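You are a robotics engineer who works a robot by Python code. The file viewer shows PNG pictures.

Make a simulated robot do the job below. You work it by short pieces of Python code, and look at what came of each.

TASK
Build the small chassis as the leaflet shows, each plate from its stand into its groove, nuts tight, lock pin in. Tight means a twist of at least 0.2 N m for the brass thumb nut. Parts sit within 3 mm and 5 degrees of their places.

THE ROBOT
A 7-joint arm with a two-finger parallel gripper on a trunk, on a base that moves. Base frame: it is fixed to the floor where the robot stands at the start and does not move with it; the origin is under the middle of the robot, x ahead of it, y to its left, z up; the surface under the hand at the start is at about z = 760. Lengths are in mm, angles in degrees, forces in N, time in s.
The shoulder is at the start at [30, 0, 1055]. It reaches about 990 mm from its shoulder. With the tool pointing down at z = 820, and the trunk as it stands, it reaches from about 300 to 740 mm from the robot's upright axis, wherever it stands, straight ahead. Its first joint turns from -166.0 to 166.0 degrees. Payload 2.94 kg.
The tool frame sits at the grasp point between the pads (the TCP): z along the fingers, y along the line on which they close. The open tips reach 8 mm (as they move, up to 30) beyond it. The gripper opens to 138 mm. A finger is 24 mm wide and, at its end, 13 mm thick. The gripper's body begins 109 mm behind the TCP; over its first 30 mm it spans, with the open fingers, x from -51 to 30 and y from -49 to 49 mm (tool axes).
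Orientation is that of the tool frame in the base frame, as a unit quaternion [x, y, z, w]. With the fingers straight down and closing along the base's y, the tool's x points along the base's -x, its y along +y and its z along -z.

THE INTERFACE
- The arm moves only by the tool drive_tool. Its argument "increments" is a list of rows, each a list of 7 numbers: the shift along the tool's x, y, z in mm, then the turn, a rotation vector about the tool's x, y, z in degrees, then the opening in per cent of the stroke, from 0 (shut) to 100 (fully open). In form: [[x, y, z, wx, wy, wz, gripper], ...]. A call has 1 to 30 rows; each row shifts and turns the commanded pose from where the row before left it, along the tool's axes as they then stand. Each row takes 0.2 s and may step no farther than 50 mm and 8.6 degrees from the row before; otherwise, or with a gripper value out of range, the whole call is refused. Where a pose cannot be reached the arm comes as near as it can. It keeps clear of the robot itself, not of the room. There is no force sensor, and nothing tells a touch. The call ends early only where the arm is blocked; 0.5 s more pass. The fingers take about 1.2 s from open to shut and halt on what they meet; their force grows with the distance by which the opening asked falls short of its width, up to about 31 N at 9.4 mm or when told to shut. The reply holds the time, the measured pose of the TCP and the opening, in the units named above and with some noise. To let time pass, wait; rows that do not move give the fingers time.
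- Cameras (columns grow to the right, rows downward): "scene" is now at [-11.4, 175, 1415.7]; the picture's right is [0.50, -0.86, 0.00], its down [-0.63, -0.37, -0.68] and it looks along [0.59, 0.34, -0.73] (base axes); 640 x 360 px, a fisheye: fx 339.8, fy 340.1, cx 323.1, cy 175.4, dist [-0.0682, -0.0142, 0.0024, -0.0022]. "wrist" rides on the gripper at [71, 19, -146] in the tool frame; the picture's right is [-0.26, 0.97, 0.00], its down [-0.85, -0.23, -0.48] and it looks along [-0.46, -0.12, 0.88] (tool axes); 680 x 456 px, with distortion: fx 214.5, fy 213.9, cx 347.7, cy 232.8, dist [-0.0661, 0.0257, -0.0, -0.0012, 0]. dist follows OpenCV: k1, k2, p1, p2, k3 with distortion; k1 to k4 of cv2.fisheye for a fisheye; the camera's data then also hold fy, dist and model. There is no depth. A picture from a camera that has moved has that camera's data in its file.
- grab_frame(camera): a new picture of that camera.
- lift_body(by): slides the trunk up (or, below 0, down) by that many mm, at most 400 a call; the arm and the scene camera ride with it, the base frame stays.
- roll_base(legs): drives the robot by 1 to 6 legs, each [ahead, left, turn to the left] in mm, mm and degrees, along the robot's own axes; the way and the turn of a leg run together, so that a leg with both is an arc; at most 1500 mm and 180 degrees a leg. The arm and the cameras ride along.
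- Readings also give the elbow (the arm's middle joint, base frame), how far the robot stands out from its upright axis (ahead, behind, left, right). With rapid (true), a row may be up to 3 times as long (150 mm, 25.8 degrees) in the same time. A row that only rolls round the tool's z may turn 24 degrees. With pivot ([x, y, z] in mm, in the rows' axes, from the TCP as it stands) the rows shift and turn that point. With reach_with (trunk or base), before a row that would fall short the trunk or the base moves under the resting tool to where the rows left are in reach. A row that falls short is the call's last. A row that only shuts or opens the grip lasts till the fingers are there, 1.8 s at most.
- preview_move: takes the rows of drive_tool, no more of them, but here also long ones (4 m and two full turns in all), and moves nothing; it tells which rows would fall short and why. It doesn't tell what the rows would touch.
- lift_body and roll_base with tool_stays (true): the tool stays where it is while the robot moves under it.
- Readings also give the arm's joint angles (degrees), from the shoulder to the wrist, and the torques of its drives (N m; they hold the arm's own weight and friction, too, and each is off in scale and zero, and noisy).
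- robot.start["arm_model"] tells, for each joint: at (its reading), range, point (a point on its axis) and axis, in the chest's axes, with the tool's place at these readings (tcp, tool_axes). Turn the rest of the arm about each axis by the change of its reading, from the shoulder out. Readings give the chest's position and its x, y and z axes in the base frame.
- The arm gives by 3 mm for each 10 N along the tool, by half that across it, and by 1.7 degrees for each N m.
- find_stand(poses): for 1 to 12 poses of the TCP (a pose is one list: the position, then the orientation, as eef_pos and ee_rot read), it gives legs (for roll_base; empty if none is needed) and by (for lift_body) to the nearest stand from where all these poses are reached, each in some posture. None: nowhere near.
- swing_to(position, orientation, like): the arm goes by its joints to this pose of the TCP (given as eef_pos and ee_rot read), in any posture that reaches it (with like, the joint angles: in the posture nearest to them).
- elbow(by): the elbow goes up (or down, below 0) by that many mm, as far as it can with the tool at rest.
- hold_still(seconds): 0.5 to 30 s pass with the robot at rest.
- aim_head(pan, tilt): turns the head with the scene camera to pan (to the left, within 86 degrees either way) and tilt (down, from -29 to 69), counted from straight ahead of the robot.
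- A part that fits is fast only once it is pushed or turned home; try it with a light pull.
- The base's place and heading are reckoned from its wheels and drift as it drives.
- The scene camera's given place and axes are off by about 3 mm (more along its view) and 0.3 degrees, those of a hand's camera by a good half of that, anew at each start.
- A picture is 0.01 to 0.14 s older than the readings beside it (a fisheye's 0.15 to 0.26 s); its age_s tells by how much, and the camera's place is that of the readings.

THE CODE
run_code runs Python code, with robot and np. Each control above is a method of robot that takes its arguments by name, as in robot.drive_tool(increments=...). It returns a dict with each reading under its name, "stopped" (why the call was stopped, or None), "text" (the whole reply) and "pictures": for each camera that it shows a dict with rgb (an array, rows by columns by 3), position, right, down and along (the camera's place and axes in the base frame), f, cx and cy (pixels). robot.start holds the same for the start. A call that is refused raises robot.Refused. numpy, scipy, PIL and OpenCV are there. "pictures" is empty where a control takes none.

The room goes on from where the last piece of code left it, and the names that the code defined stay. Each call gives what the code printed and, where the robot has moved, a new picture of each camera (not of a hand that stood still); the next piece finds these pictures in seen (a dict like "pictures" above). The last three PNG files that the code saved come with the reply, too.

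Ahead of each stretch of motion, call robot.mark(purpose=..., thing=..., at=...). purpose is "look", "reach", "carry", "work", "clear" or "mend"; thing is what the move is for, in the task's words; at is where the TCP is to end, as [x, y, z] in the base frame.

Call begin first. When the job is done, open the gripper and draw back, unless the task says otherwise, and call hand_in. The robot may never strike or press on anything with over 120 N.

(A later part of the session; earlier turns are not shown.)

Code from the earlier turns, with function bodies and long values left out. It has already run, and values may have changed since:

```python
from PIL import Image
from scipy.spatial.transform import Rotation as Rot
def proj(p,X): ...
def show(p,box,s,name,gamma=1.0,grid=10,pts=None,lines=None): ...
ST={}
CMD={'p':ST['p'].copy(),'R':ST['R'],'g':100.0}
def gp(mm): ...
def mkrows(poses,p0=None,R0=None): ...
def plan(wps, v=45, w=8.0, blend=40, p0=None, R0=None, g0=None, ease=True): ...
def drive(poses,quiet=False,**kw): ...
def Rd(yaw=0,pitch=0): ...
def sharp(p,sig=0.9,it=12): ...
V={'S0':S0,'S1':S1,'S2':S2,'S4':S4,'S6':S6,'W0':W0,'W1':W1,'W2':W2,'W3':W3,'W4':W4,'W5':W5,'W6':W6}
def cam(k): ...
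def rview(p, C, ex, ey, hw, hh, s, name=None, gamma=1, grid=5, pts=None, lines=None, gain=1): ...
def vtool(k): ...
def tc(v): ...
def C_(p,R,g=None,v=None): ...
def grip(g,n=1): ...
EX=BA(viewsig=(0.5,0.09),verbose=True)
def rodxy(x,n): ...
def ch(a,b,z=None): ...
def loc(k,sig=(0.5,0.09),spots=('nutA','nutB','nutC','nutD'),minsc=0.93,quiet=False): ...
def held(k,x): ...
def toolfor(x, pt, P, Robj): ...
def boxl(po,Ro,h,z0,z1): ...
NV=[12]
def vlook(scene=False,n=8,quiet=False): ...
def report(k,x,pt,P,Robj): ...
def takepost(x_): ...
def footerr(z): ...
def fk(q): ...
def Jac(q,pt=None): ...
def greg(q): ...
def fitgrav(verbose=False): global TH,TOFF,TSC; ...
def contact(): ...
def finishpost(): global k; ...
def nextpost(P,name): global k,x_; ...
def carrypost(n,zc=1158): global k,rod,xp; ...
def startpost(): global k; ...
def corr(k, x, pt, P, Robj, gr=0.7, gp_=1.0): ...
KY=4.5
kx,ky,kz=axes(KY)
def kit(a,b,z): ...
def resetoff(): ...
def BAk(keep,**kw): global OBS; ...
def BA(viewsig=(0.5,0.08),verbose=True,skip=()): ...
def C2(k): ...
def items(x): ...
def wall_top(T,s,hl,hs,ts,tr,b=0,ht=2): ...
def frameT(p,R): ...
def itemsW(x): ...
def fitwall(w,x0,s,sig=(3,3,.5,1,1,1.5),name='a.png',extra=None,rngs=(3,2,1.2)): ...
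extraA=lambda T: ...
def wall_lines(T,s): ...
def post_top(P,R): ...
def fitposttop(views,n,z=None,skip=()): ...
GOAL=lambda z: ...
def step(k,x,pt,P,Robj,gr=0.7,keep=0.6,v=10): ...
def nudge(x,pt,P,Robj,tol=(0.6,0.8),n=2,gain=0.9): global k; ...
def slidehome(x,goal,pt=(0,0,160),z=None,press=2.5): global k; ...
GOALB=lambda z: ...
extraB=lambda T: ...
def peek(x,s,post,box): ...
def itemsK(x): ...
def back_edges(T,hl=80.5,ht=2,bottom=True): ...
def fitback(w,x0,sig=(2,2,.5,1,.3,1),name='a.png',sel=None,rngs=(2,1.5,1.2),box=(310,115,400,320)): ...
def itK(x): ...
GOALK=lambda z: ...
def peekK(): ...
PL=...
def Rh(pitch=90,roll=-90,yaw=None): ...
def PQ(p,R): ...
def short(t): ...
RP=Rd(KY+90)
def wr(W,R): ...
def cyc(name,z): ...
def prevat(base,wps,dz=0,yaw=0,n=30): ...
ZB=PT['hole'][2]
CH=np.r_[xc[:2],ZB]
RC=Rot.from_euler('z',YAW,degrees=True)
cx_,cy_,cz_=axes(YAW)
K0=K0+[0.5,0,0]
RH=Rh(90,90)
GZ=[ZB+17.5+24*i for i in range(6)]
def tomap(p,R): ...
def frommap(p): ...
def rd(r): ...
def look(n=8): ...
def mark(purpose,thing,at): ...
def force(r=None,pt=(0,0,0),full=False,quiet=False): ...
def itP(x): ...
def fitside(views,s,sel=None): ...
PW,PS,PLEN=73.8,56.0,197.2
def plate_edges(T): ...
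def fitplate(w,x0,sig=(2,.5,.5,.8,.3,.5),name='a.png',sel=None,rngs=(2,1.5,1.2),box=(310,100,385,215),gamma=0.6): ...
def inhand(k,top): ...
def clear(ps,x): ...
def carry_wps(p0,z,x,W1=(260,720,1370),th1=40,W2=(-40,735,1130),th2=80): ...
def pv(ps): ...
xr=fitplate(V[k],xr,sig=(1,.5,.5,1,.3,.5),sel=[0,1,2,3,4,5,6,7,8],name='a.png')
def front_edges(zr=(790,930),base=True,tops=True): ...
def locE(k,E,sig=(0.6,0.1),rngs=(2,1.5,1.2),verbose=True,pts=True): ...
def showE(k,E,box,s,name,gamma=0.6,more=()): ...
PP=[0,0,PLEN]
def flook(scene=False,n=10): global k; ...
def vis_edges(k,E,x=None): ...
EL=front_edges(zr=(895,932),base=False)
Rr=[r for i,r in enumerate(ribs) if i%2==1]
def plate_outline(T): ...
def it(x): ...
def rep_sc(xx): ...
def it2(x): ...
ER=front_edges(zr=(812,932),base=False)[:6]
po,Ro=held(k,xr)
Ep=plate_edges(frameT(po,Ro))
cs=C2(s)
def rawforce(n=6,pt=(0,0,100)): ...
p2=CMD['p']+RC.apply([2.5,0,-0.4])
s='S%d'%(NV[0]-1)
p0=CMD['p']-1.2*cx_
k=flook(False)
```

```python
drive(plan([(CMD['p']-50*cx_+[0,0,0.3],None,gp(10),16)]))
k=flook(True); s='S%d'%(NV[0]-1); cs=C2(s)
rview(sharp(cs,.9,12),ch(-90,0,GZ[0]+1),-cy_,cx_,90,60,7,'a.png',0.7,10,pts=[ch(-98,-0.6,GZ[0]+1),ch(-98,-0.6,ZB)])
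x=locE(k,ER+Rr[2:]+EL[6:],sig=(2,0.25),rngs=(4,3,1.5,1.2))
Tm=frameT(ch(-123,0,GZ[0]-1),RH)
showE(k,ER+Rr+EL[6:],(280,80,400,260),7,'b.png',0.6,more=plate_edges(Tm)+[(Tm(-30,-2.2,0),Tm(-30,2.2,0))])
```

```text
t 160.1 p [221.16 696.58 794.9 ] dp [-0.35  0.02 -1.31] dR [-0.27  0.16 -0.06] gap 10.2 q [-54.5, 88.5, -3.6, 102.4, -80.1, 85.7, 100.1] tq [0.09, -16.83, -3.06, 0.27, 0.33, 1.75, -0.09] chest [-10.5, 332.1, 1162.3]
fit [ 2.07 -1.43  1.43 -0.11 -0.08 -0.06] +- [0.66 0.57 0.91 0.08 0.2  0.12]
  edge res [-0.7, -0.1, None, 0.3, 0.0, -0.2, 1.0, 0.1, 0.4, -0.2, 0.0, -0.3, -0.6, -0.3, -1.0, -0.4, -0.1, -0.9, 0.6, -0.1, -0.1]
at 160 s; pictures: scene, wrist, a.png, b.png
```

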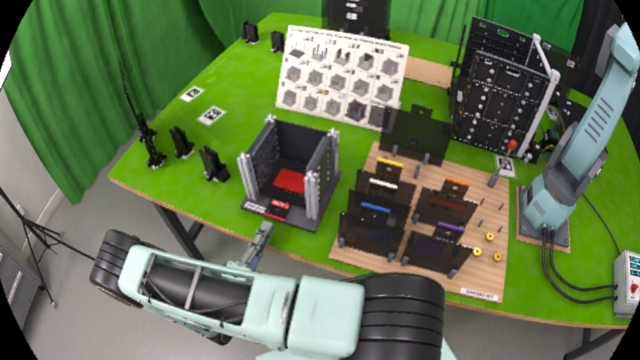

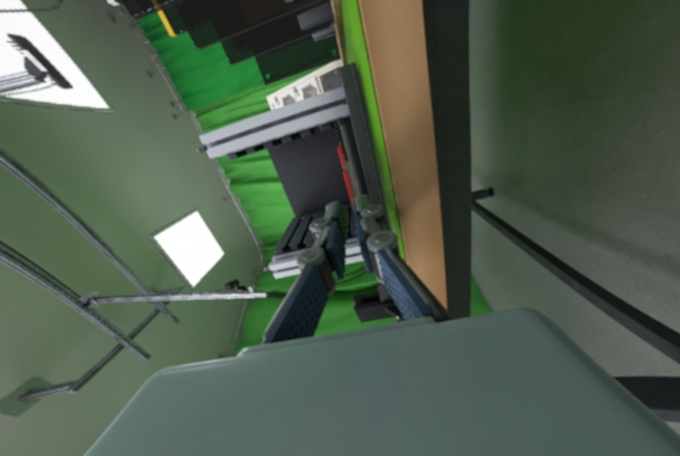

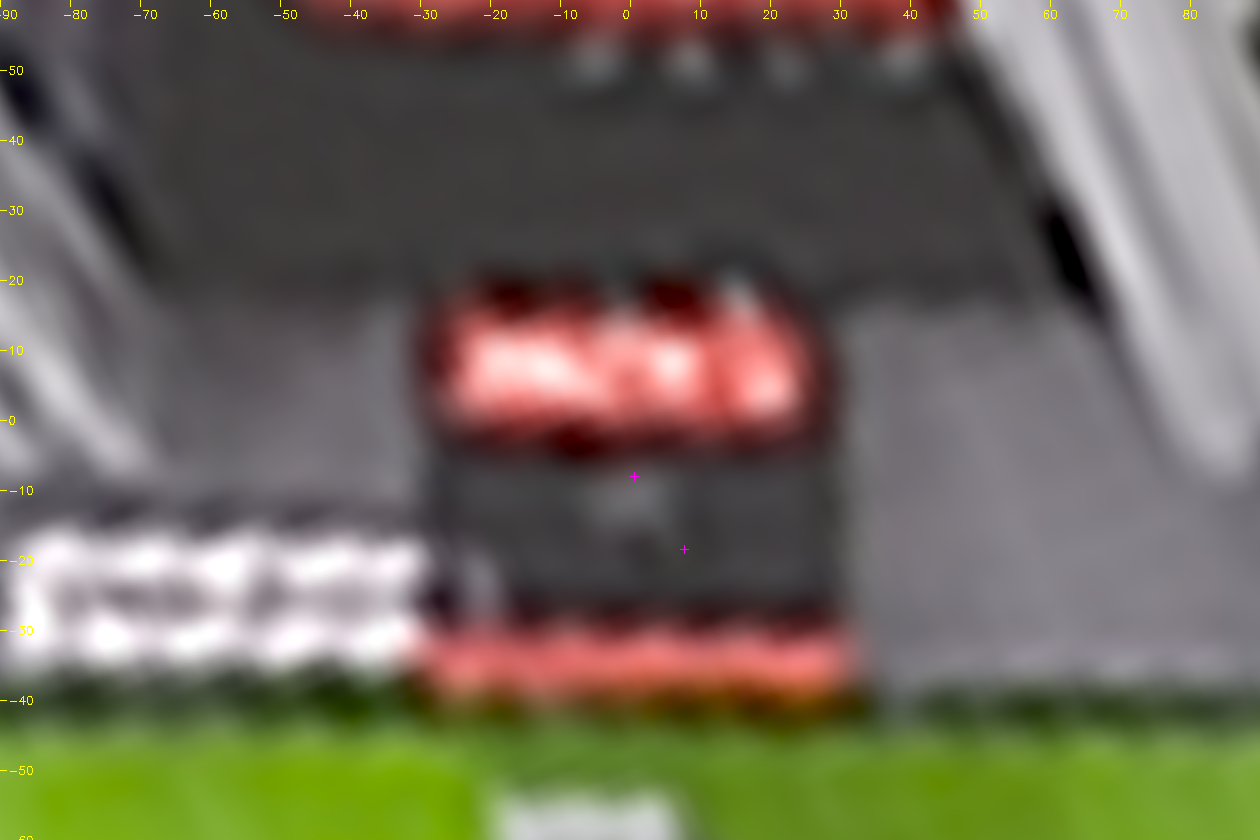

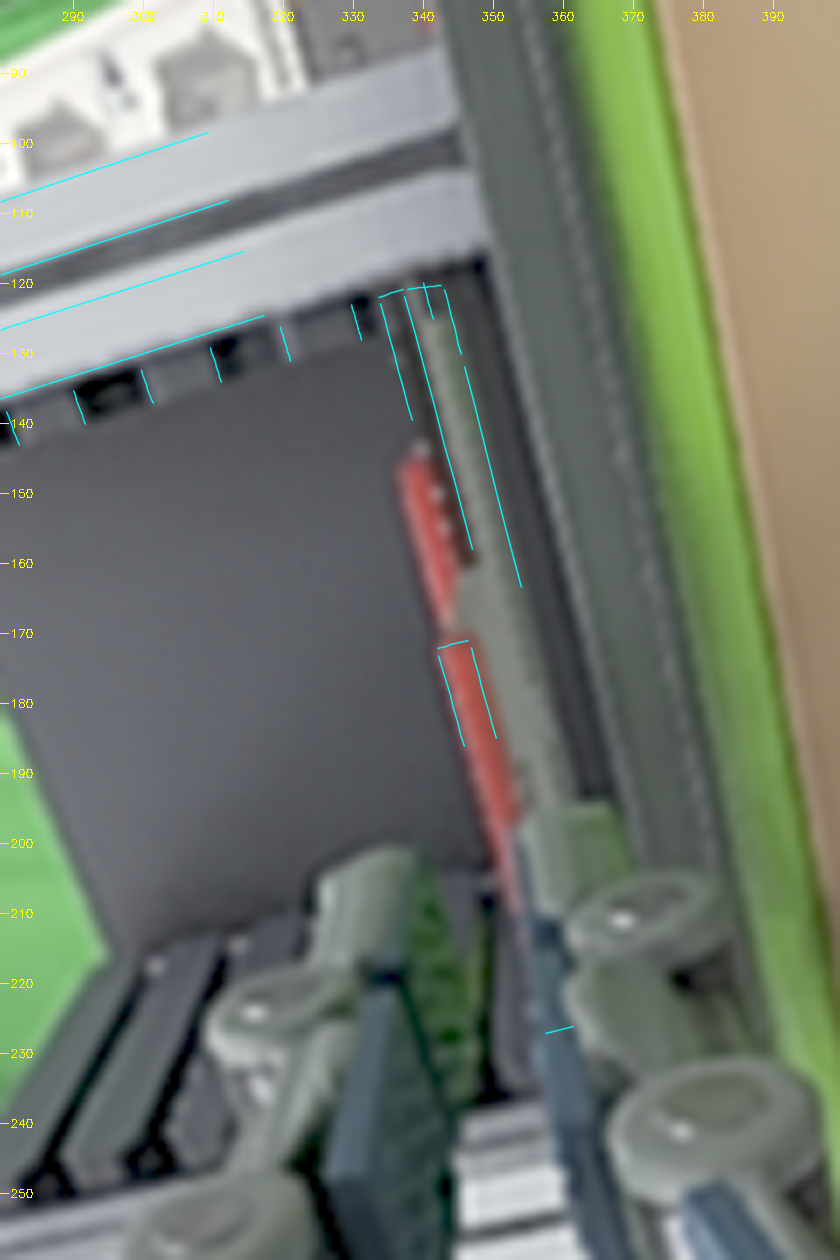

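```python
Ss=[n for n in V if n[0]=='S'][-5:]; print(Ss)
ims=[]
from scipy.ndimage import map_coordinates
def prof(c,z,bs,aa):
    X=np.array([[ch(a,b,z) for b in bs] for a in aa]); uv=proj(c,X); f=(c['f32']/255)**2.2
    return np.stack([map_coordinates(f[...,i],[uv[...,1],uv[...,0]],order=3) for i in range(3)],-1).mean(1)
aa=np.arange(-150,60,0.1)
def crossings(y,aa,lev): 
    i=np.where((y[:-1]-lev)*(y[1:]-lev)<0)[0]; return aa[i].round(1)
for n in Ss:
    c=C2(n); 
    P=prof(c,GZ[0]+2,np.arange(16,28,1.),aa); red=P[:,0]-P[:,1]
    Q=prof(c,ZB,np.arange(-105,-85,1.),np.arange(-135,-110,.1)); 
    print(n,EX[n].round(2),'red crossings',crossings(red,aa,0.15),'base',crossings(Q[:,2],np.arange(-135,-110,.1),0.11))
    ims.append(rview(sharp(c,.9,12),ch(-70,0,GZ[0]+2),-cy_,cx_,45,75,5,None,0.7,10))
Image.fromarray(np.hstack(ims[1:])).save('a.png')
```

```text
['S64', 'S65', 'S66', 'S67', 'S69']
S64 [ 0.09 -0.25 -0.16  0.02  0.02 -0.09] red crossings [-138.7  -73.2] base []
S65 [ 0.09 -0.19 -0.2   0.01  0.03 -0.08] red crossings [-140.9 -133.4 -102.6  -87.2  -44.7   18.1] base [-114.6]
S66 [ 0.06 -0.27 -0.15  0.01  0.02 -0.1 ] red crossings [-125.2 -117.9  -86.7  -72.3  -28.6   33.9] base [-114.9]
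S67 [ 0.11 -0.22 -0.21  0.01  0.02 -0.09] red crossings [-124.6 -113.8  -84.6  -68.5  -24.2   36.7] base [-114.9]
S69 [ 0.02 -0.3  -0.11  0.02  0.02 -0.1 ] red crossings [-129.6 -120.2  -90.7  -75.8  -32.5   30.9] base [-115.1]
at 160 s; pictures: a.png
```

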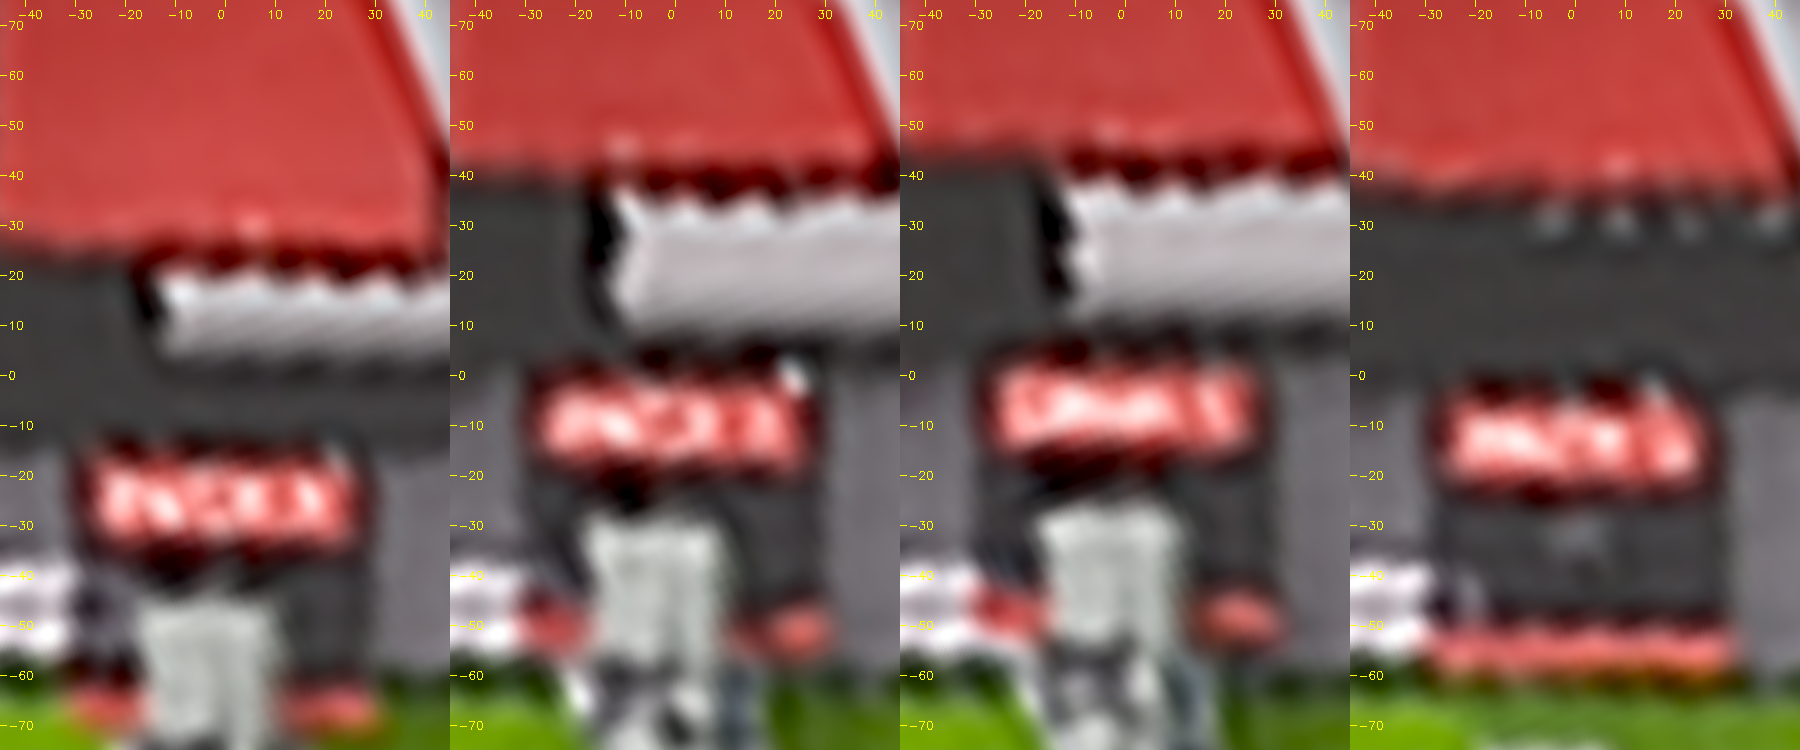

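```python
Ws=[n for n in V if n[0]=='W'][-3:]; print(Ws)
ims=[]
for n in Ws[:2]:
    t=sharp(tc(V[n]),.9,8)
    ims.append(rview(t,np.array([0,0,5.]),np.array([0,1.,0]),np.array([1.,0,0]),25,45,10,None,0.6,5))
Image.fromarray(np.hstack(ims)).save('a.png')
ims=[]
for n in Ws[:2]:
    t=sharp(tc(V[n]),.9,8)
    ims.append(rview(t,np.array([12,0,10.]),np.array([0,1.,0]),np.array([0,0,1.]),28,35,12,None,0.6,5))
Image.fromarray(np.hstack(ims)).save('b.png')
x=locE(Ws[1],ER+Rr[2:]+EL[6:],sig=(2,0.25),rngs=(4,3,1.5,1.2))
for n in Ws: p,R=vtool(n); print(n,RC.inv().apply(p-CH),(R*RH.inv()).as_rotvec(degrees=True))
```

```text
['W67', 'W68', 'W69']
fit [ 2.71 -0.02  1.35 -0.06 -0.28 -0.24] +- [0.62 0.39 0.68 0.08 0.2  0.1 ]
  edge res [-0.8, -0.1, None, 0.5, 0.1, -0.4, 1.0, 0.2, 0.2, 0.0, -0.5, 0.1, None, -0.1, -1.1, -0.2, -0.6, 0.4, 0.1, -0.0, 1.1]
W67 [-126.59   -0.56   18.53] [ 0.2  -1.2  -0.46]
W68 [-125.68   -1.32   19.27] [ 0.18 -1.4  -0.53]
W69 [-177.81   -1.56   17.91] [ 0.09 -1.19 -0.29]
at 160 s; pictures: a.png, b.png
```

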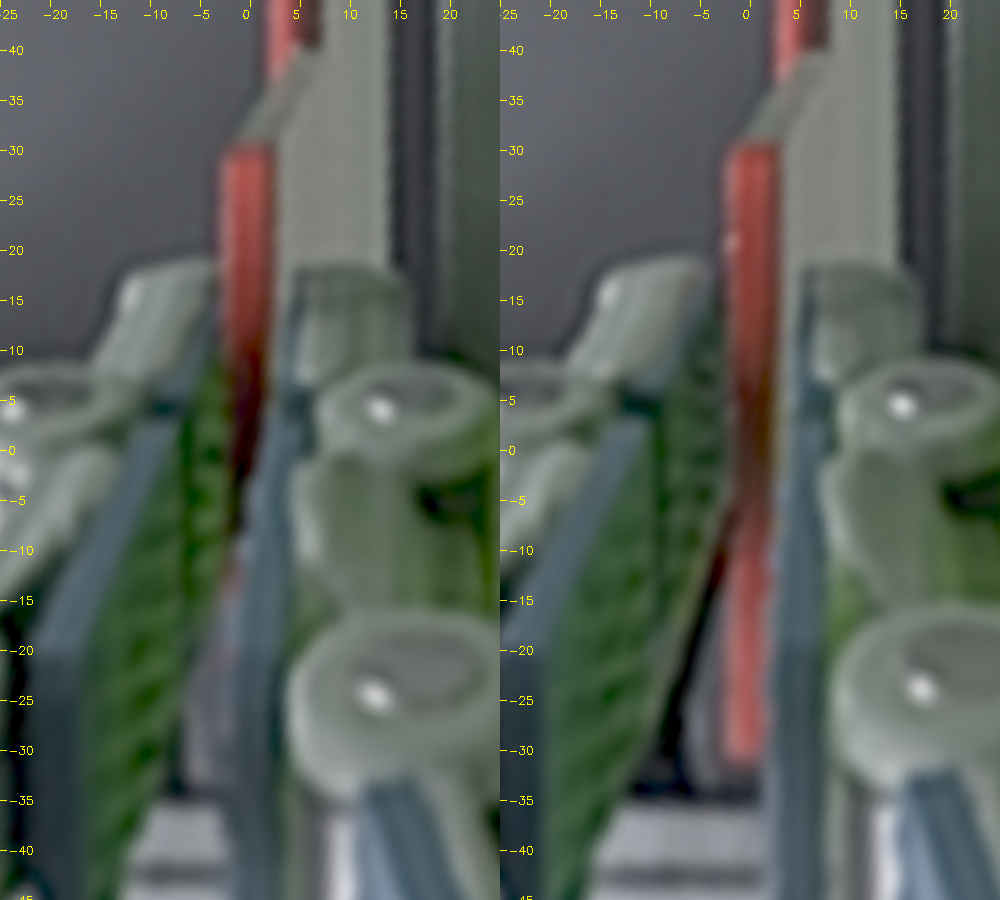

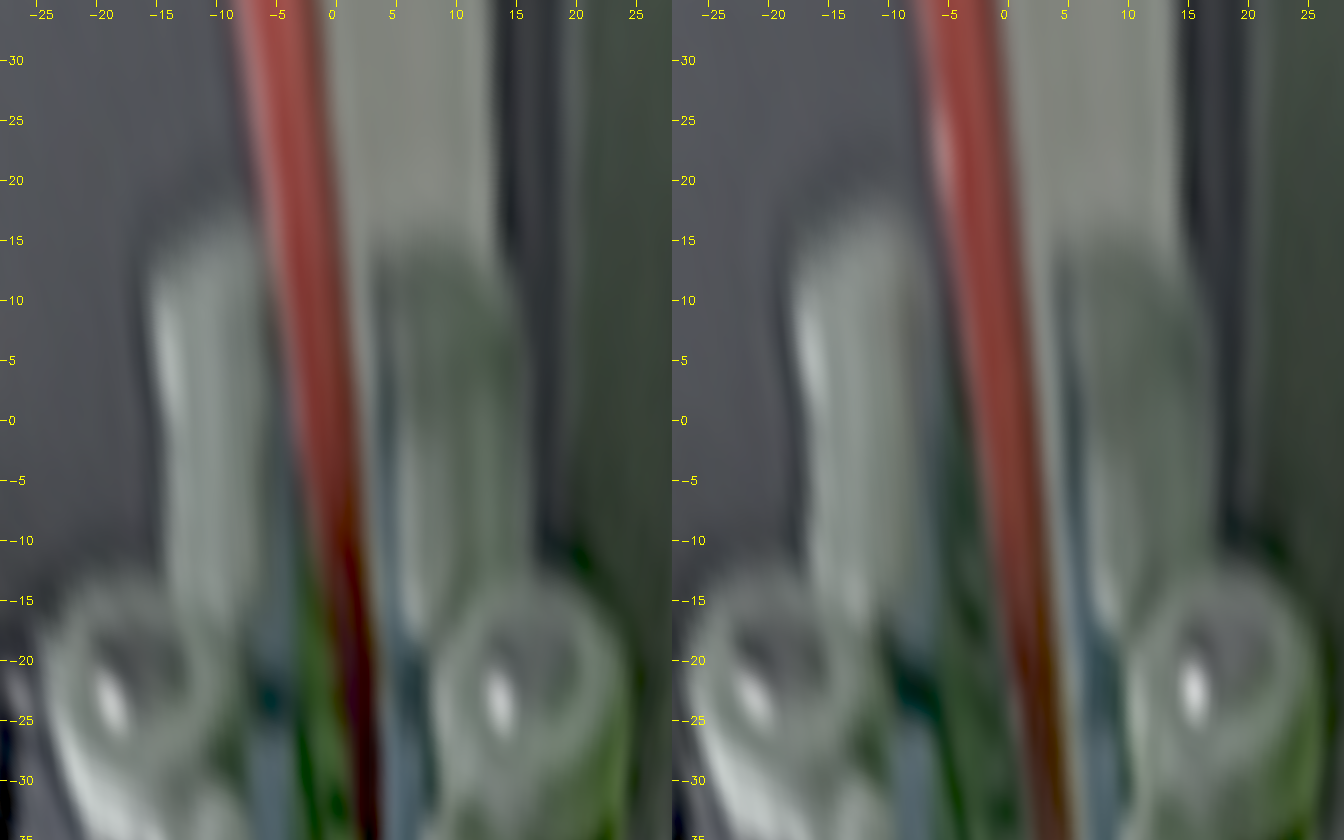

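```python
cands=[]
for n in V:
    if n[0]!='W': continue
    c=cam(n)
    for nm in ['orange','purple','yellow','blue','white']:
        X=kit(PL[nm][0],PL[nm][1],942); v=X-c['position']; d=np.linalg.norm(v); uv=proj(c,X)
        if v@c['along']>0.5*d and 20<uv[0]<660 and 20<uv[1]<330: cands.append((abs(v@kx)/d/d*1000,n,nm,round(d),uv.round()))
cands.sort(key=lambda t:-t[0]); print(cands[:12])
ims=[rview(sharp(cam(n),.9,8),kit(PL[nm][0],PL[nm][1],942),-ky,cz_,40,40,5,None,0.6,10) for _,n,nm,_,_ in cands[:8]]
Image.fromarray(np.vstack([np.hstack(ims[:4]),np.hstack(ims[4:])])).save('a.png')
cands=[]
for n in V:
    c=cam(n); X=np.array([645,166,900.]); v=X-c['position']; d=np.linalg.norm(v); uv=proj(c,X)
    if v@c['along']>0.5*d and 20<uv[0]<c['f32'].shape[1]-20 and 20<uv[1]<330: cands.append((np.hypot(*v[:2])/d/d*c['f'],n,round(d),uv.round()))
cands.sort(key=lambda t:-t[0]); print(cands[:8])
ims=[]
for _,n,_,_ in cands[:8]:
    c=cam(n); v=np.array([645,166,900.])-c['position']; ex=np.cross(v,cz_); ex/=np.linalg.norm(ex)
    ims.append(rview(sharp(c,.9,8),[645,166,875],ex,cz_,25,115,4,None,0.7,10))
Image.fromarray(np.hstack(ims)).save('b.png')
```

```text
[(np.float64(3.3009406556423366), 'W50', 'yellow', 225, array([172., 277.])), (np.float64(3.086865961364265), 'W33', 'white', 205, array([563., 198.])), (np.float64(3.08648123582612), 'W32', 'white', 205, array([563., 198.])), (np.float64(3.0319147616781534), 'W50', 'white', 277, array([108., 292.])), (np.float64(2.9965804239443257), 'W42', 'purple', 276, array([127., 297.])), (np.float64(2.9582764487343), 'W42', 'orange', 186, array([251., 269.])), (np.float64(2.678539241535618), 'W50', 'blue', 333, array([ 41., 307.])), (np.float64(2.5798459317999716), 'W49', 'yellow', 256, array([206., 246.])), (np.float64(2.5499031136925616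), 'W49', 'white', 303, array([154., 260.])), (np.float64(2.530026037888772), 'W41', 'purple', 299, array([164., 266.])), (np.float64(2.509494297968668), 'W41', 'white', 257, array([74., 59.])), (np.float64(2.4560936419169597), 'W31', 'blue', 280, array([588., 160.]))]
[(np.float64(0.5895397350697321), 'W7', 291, array([360., 330.])), (np.float64(0.586204591002663), 'W8', 292, array([361., 329.])), (np.float64(0.5751343157318497), 'W42', 306, array([476., 310.])), (np.float64(0.4824756915700453), 'W41', 334, array([459., 284.])), (np.float64(0.4742705299819568), 'W20', 323, array([404., 291.])), (np.float64(0.46883177020976075), 'W58', 363, array([ 29., 112.])), (np.float64(0.46194518966598236), 'W6', 332, array([356., 298.])), (np.float64(0.44792346222188545), 'W15', 273, array([344., 257.]))]
at 160 s; pictures: a.png, b.png
```

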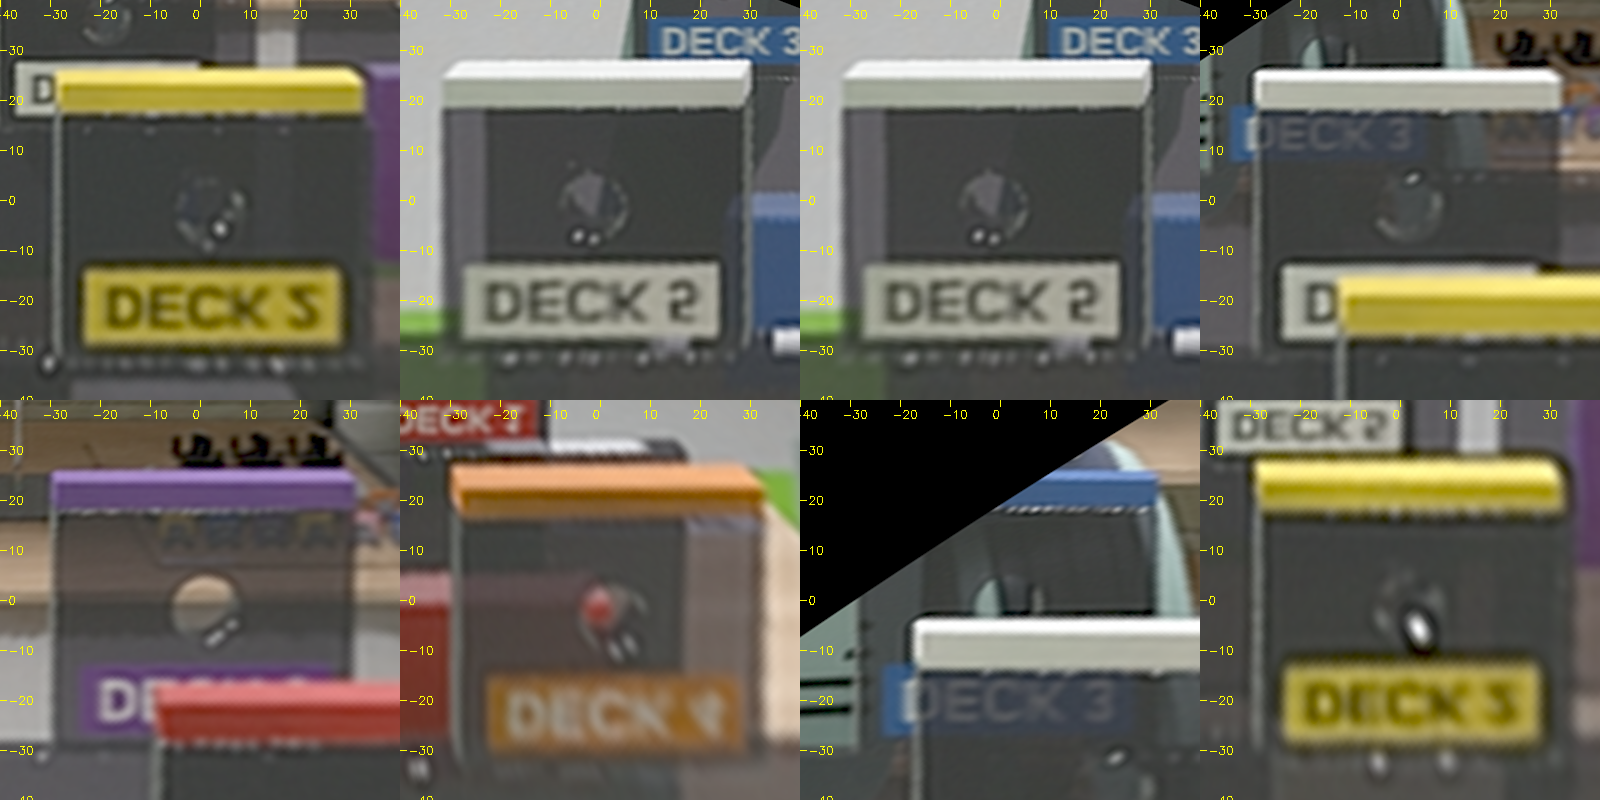

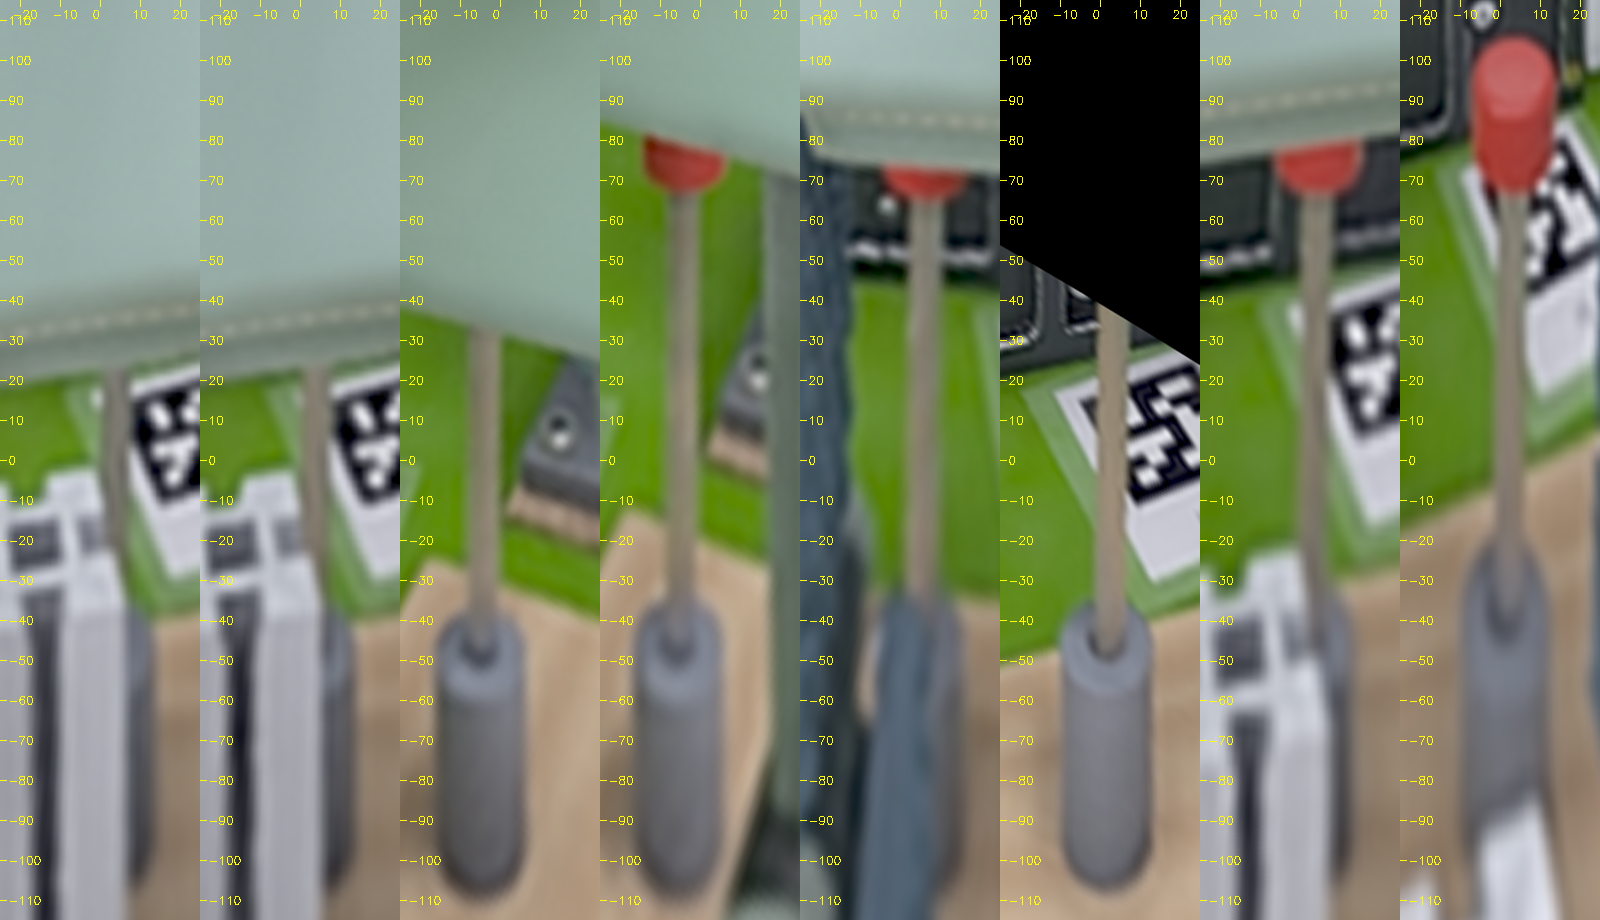

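```python
mark('mend','red plate',ch(-150,0,GZ[0]+8))
p0=CMD['p'].copy()
drive(plan([(p0+RC.apply([17,1,8.5]),None,None,10),(p0+RC.apply([27.5,1,8.5]),None,None,4)],blend=3)); contact(); force(pt=(0,9,27))
k=flook(True); s='S%d'%(NV[0]-1); c=C2(s)
P=prof(c,GZ[0]+2,np.arange(16,28,1.),aa); print(crossings(P[:,0]-P[:,1],aa,0.15))
x=locE(k,ER+Rr[2:]+EL[6:],sig=(2,0.25),rngs=(4,3,1.5,1.2)); p,R=vtool(k); print(RC.inv().apply(p-CH))
rview(sharp(c,.9,12),ch(-90,0,GZ[0]+1),-cy_,cx_,60,60,7,'a.png',0.7,10,pts=[ch(-98,-0.6,GZ[0]-1)])
show(sharp(V[k],.9,8),(290,100,420,300),5,'b.png',0.6,10)
```

```text
t 161.6 p [249.84 700.77 803.  ] dp [ 0.98  1.14 -1.71] dR [-0.21  0.1  -0.11] gap 10.2 q [-52.7, 87.4, -6.2, 103.8, -82.6, 83.5, 100.3] tq [0.54, -16.27, -3.42, 0.07, 0.39, 1.59, -0.11] chest [-10.5, 332.1, 1162.3]
force on tool (chassis axes) [ 1.  -0.   0.7] moment [0.01 0.21 0.03] dtq [ 0.45  1.57  0.78 -0.5   0.02  0.13 -0.02]
[-88.2 -74.2 -30.7  32.8]
fit [ 3.24 -0.49  2.53 -0.09 -0.19  0.08] +- [0.62 0.5  0.82 0.08 0.21 0.11]
  edge res [-0.9, -0.2, None, 0.5, 0.1, -0.5, None, 0.0, 0.4, -0.1, 0.1, -0.2, -0.4, -0.2, None, -0.3, -0.2, -0.9, 0.6, -0.1, -0.0]
[-150.05   -0.13   26.73]
at 162 s; pictures: scene, wrist, a.png, b.png
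```

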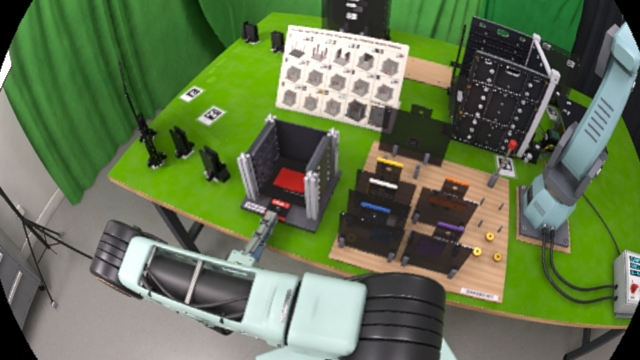

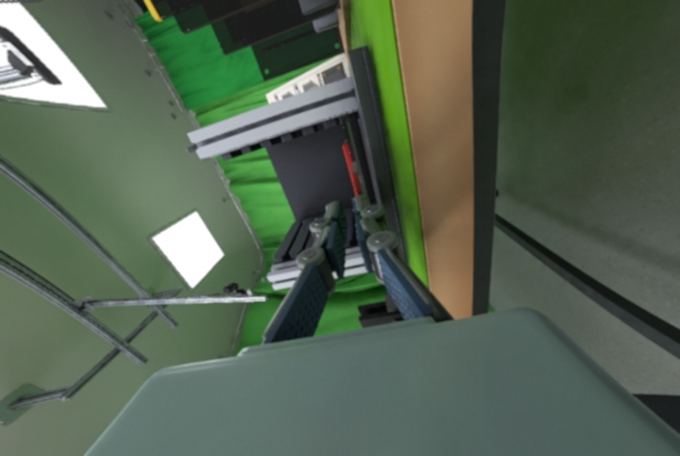

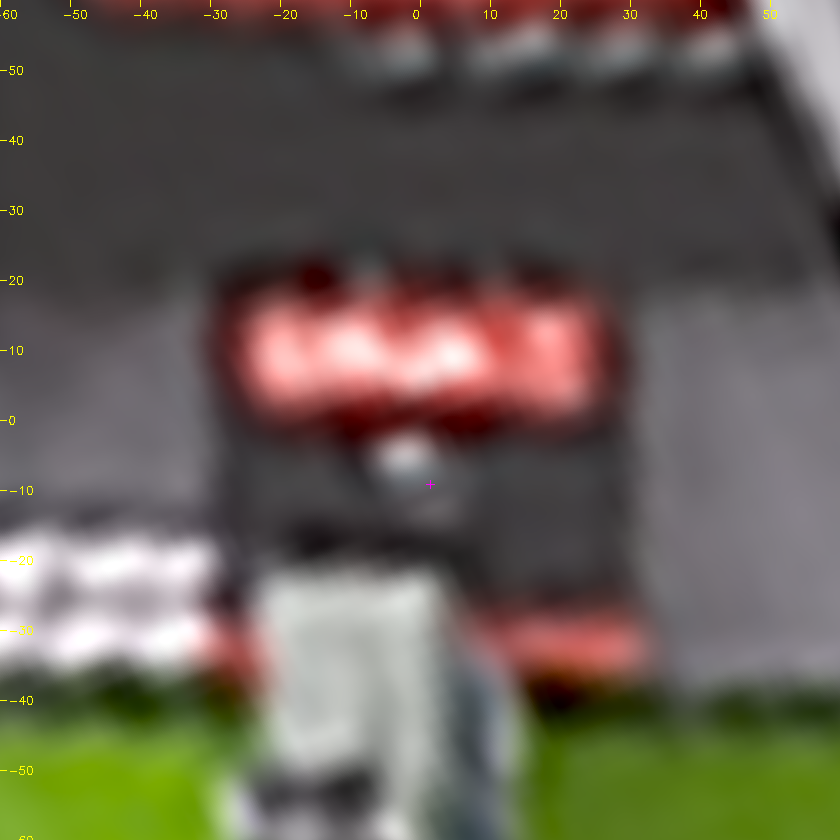

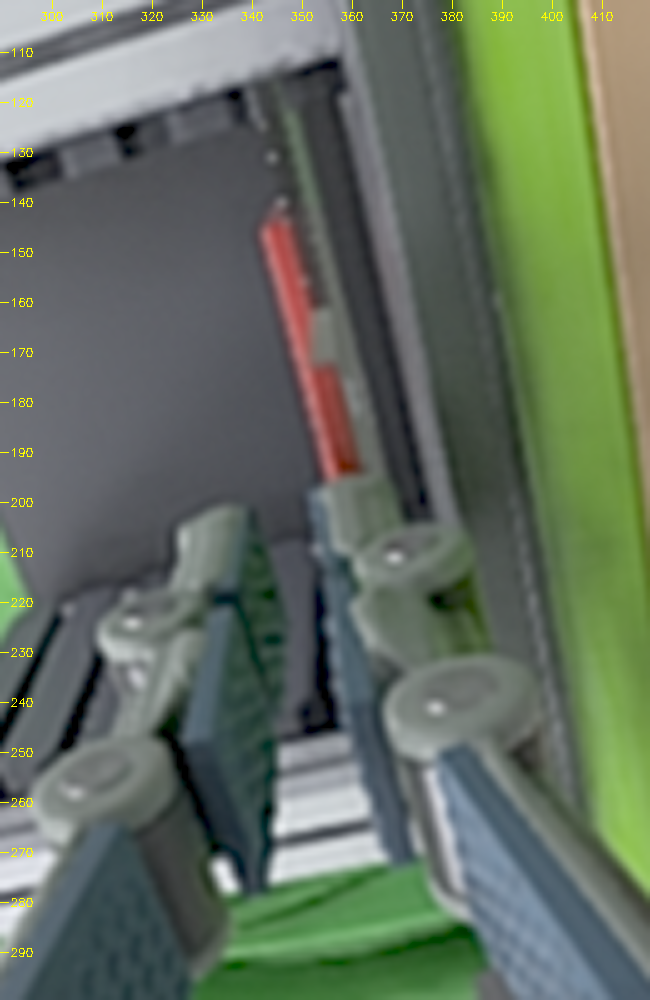

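```python
drive([(CMD['p']+2.5*cx_,CMD['R'],CMD['g'])]); contact(); force(pt=(0,9,27))
k=flook(True); s='S%d'%(NV[0]-1); c=C2(s)
P=prof(c,GZ[0]+2,np.arange(16,28,1.),aa); print(crossings(P[:,0]-P[:,1],aa,0.15))
def handpts(g):
    h=g/100*138.1/2
    P=[[x,s*(h+y),z] for x in (-12,12) for s in (-1,1) for y,z in [(0,28),(13,26),(23,-13),(23,-52)]]
    P+=[[x,y,z] for x in (-51,30) for y in (-49,49) for z in (-109,-200)]
    P+=[[x,y,z] for x in (50,100) for y in (-15,50) for z in (-125,-180)]
    P+=[[x,y,-300] for x in (-55,55) for y in (-55,55)]
    return np.array(P,float)
def hclear(ps,boxes=None,every=1):
    for p,R,g in ps[::every]:
        P=p+R.apply(handpts(g)); c=RC.inv().apply(P-CH); c[:,2]=P[:,2]
        dch=np.linalg.norm(np.maximum(np.abs(c-[-19,0,867])-[106,100,89],0),axis=1).min()
        kk=np.c_[(P-K0)@kx,(P-K0)@ky,P[:,2]]; dk=np.linalg.norm(np.maximum(np.abs(kk-[-155,-8,868])-[72,155,100],0),axis=1).min()
        print(p.round(),'chassis %.0f kit %.0f'%(dch,dk),end=' | ')
    print()
def to_plate(nm,a,Wm=(-225,-35,985),thm=62,v=46):
    b=PL[nm][1]; top=kit(a,b,972); p0=CMD['p']; z0=p0[2]
    wps=[(p0-32*cx_,None,None,22),(ch(Wm[0],Wm[1],max(Wm[2],z0+70)),Rh(thm,90),gp(18)),C_(top+[0,0,75],RP,gp(18)),C_(top+[0,0,38],RP,gp(18),25)]
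    return plan(wps,v=v,w=7.5,blend=[12,60,25])
resetoff(); ps=to_plate('yellow',-91.5); print(len(ps),pv(ps)); hclear(ps)
```

```text
t 162.1 p [251.33 700.24 804.5 ] dp [-0.02  0.43 -0.21] dR [-0.21  0.1  -0.11] gap 9.6 q [-52.5, 87.2, -6.4, 104.0, -82.8, 83.3, 100.4] tq [1.12, -15.86, -4.05, 0.35, 0.18, 1.37, -0.05] chest [-10.6, 332.0, 1162.3]
force on tool (chassis axes) [-1.5  0.   1.5] moment [-0.02  0.2  -0.12] dtq [ 1.03  1.99  0.19 -0.21 -0.19 -0.09  0.04]
[-86.7 -72.2 -28.6  34.4]
17 ('8', 'joint 4 at its end (1 is at the shoulder)', '26.0')
[241. 699. 805.] chassis 8 kit 162 | [221. 697. 807.] chassis 28 kit 163 | [210. 688. 846.] chassis 39 kit 158 | [201. 679. 888.] chassis 47 kit 152 | [192. 670. 930.] chassis 56 kit 146 | [190. 658. 965.] chassis 59 kit 136 | [202. 642. 987.] chassis 55 kit 117 | [228. 620. 997.] chassis 41 kit 90 | [ 256.  598. 1004.] chassis 27 kit 62 | [ 285.  575. 1011.] chassis 26 kit 37 | [ 313.  553. 1019.] chassis 48 kit 21 | [ 341.  530. 1026.] chassis 73 kit 26 | [ 370.  508. 1033.] chassis 99 kit 34 | [ 398.  485. 1040.] chassis 125 kit 43 | [ 421.  467. 1041.] chassis 144 kit 45 | [ 425.  464. 1022.] chassis 141 kit 26 | [ 425.  464. 1010.] chassis 138 kit 14 |
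at 162 s; pictures: scene, wrist
```

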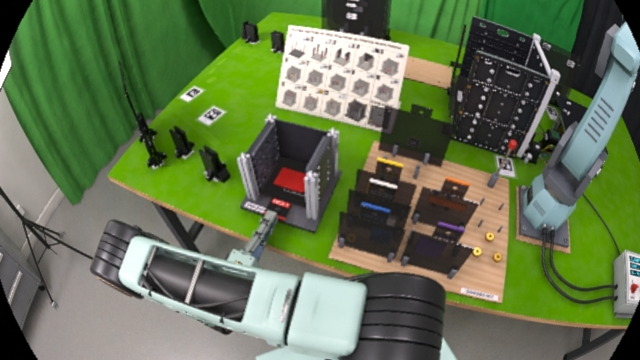

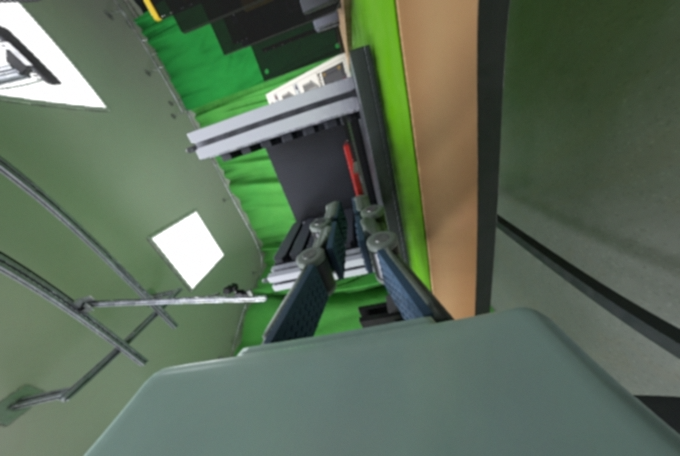

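```python
from scipy.optimize import minimize
def shoulder():
    r=ST['r']; return np.array(r['chest position'])+30*np.array(r['chest axes'][0])
def dists(P,chtop=956,kitbox=((-155,-8,868),(72,155,100))):
    c=RC.inv().apply(P-CH); c[:,2]=P[:,2]
    def sd(c,m,h):
        d=np.abs(c-m)-h; return np.linalg.norm(np.maximum(d,0),axis=1)+np.minimum(d.max(1),0)
    dch=sd(c,[-19,0,(chtop+763)/2],[106,100,(chtop-763)/2])
    kk=np.c_[(P-K0)@kx,(P-K0)@ky,P[:,2]]; dk=sd(kk,*kitbox)
    return dch,dk
def opt_path(A,B,x0,pts,dmin=320,cl=35,roll=90):
    # A,B=(p,pitch); two via points
    S=shoulder()
    def samples(x):
        K=np.array([np.r_[A[0],A[1]],x[:4],x[4:],np.r_[B[0],B[1]]]); t=np.linspace(0,3,19)
        return K,np.stack([np.interp(t,range(4),K[:,j]) for j in range(4)],1),t
    def cost(x):
        K,Z,t=samples(x); d=np.diff(K,axis=0); c=np.sqrt((d[:,:3]**2).sum(1)/46**2+(d[:,3]/7.5)**2).sum()
        for z,tt in zip(Z,t):
            R=Rh(z[3],roll); c+=max(0,dmin-np.linalg.norm(wr(z[:3],R)-2*R.apply([0,0,272])-S))**2*0.01
            dch,dk=dists(z[:3]+R.apply(pts)); need=min(cl,15+60*min(tt,3-tt)); c+=max(0,need-min(dch.min(),dk.min()))**2*0.05
        return c+0.002*((d[:,:3]**2).sum(1)/46**2).sum()
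    s=minimize(cost,x0,method='Powell',options=dict(maxfev=2500,xtol=0.5,ftol=1e-4)); return s.x,s.fun
A=(CMD['p']-32*cx_,90); B=(kit(-91.5,72.5,1047),0)
xo,f=opt_path(A,B,np.r_[ch(-160,-5,960),88,370,650,1030,65],handpts(gp(18))); print(xo,f)
def to_plate(nm,a,xo,v=46,back=32,final=38):
    b=PL[nm][1]; top=kit(a,b,972); p0=CMD['p']
    wps=[(p0-back*cx_,None,None,22),(xo[:3],Rh(xo[3],90),gp(18)),(xo[4:7],Rh(xo[7],90),gp(18)),C_(top+[0,0,75],RP,gp(18)),C_(top+[0,0,final],RP,gp(18),25)]
    return plan(wps,v=v,w=7.5,blend=[12,50,50,25])
ps=to_plate('yellow',-91.5,xo); print(len(ps),pv(ps)); hclear(ps)
print(robot.preview_move(increments=mkrows(ps))['text'])
```

```text
[ 191.88  717.21  949.06   53.04  253.55  652.48 1028.96   27.75] 16.938806775026126
18 OK
[240. 699. 805.] chassis 8 kit 162 | [221. 698. 808.] chassis 28 kit 164 | [214. 701. 834.] chassis 34 kit 169 | [208. 705. 862.] chassis 38 kit 174 | [203. 709. 891.] chassis 41 kit 179 | [198. 713. 919.] chassis 45 kit 183 | [200. 710. 946.] chassis 42 kit 180 | [210. 698. 971.] chassis 35 kit 166 | [227. 680. 995.] chassis 35 kit 147 | [ 247.  660. 1016.] chassis 41 kit 126 | [ 271.  633. 1029.] chassis 45 kit 99 | [ 301.  600. 1034.] chassis 46 kit 68 | [ 332.  566. 1037.] chassis 57 kit 45 | [ 363.  532. 1040.] chassis 83 kit 43 | [ 394.  498. 1044.] chassis 115 kit 47 | [ 421.  469. 1043.] chassis 143 kit 47 | [ 425.  464. 1022.] chassis 141 kit 26 | [ 425.  464. 1010.] chassis 138 kit 14 | 
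every row is in reach
at 162 s; pictures: scene, wrist
```

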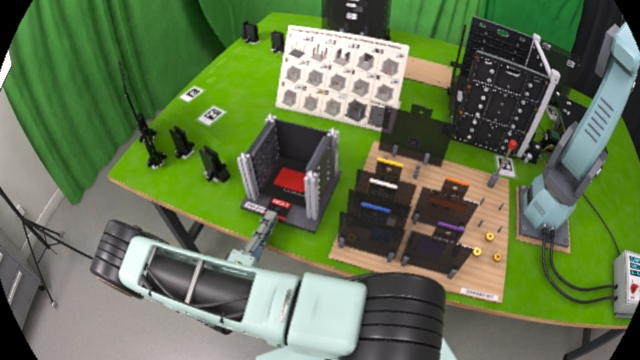

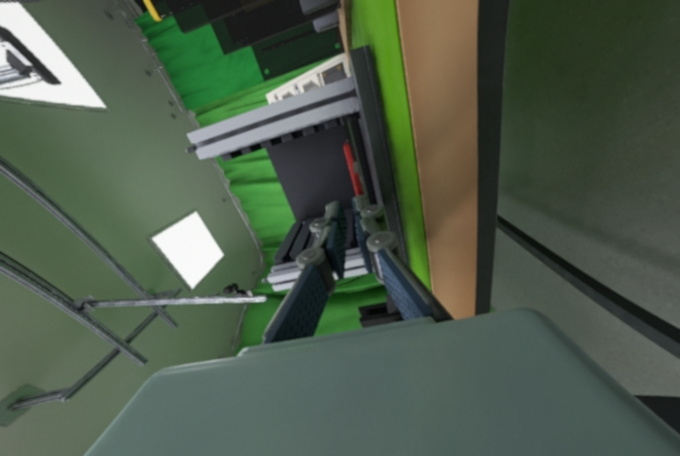

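```python
top=kit(-91.5,72.5,972)
ps2=plan(carry_wps(top,GZ[1],xr,(280,730,1360),40,(-30,750,1130),80),v=46,w=7.5,blend=[3,20,60,50,25],p0=top,R0=ps[-1][1],g0=0)
print(len(ps2),pv(ps+ps2))
mark('reach','yellow plate',top)
drive(ps)
k=vlook(True,quiet=True); s='S%d'%(NV[0]-1)
def standing(a,b,z=967.3,lean=0,yaw=0): return frameT(kit(a,b,z),Rot.from_rotvec(ky*lean,degrees=True)*Rd(KY+90+yaw))
def tab_edges(T): return [(T(-29,-2.25,0),T(29,-2.25,0)),(T(-29,2.25,0),T(29,2.25,0)),(T(30,-2.2,0),T(30,2.2,0)),(T(55,-2,PS),T(PW-1,-2,PS)),(T(36,2,PS),T(PW-1,2,PS)),(T(PW,-2,PS),T(PW,2,PS))]
showE(k,tab_edges(standing(-91.5,72.5)),(280,90,420,270),6,'a.png')
```

```text
28 OK
t 166.2 p [ 424.76  466.29 1011.1 ] dp [-0.43  2.59  1.1 ] dR [-0.25  0.24 -0.18] gap 17.9 q [22.2, 18.6, -14.7, 112.7, 5.9, 49.6, -84.4] tq [-0.11, -13.98, -1.18, -6.35, -0.13, -0.04, -0.04] chest [-9.9, 331.2, 1154.7]
vis tool [ 423.7   465.46 1010.17] off [-1.5   1.76  0.17] [-0.    0.2  -0.13]
at 166 s; pictures: scene, wrist, a.png
```

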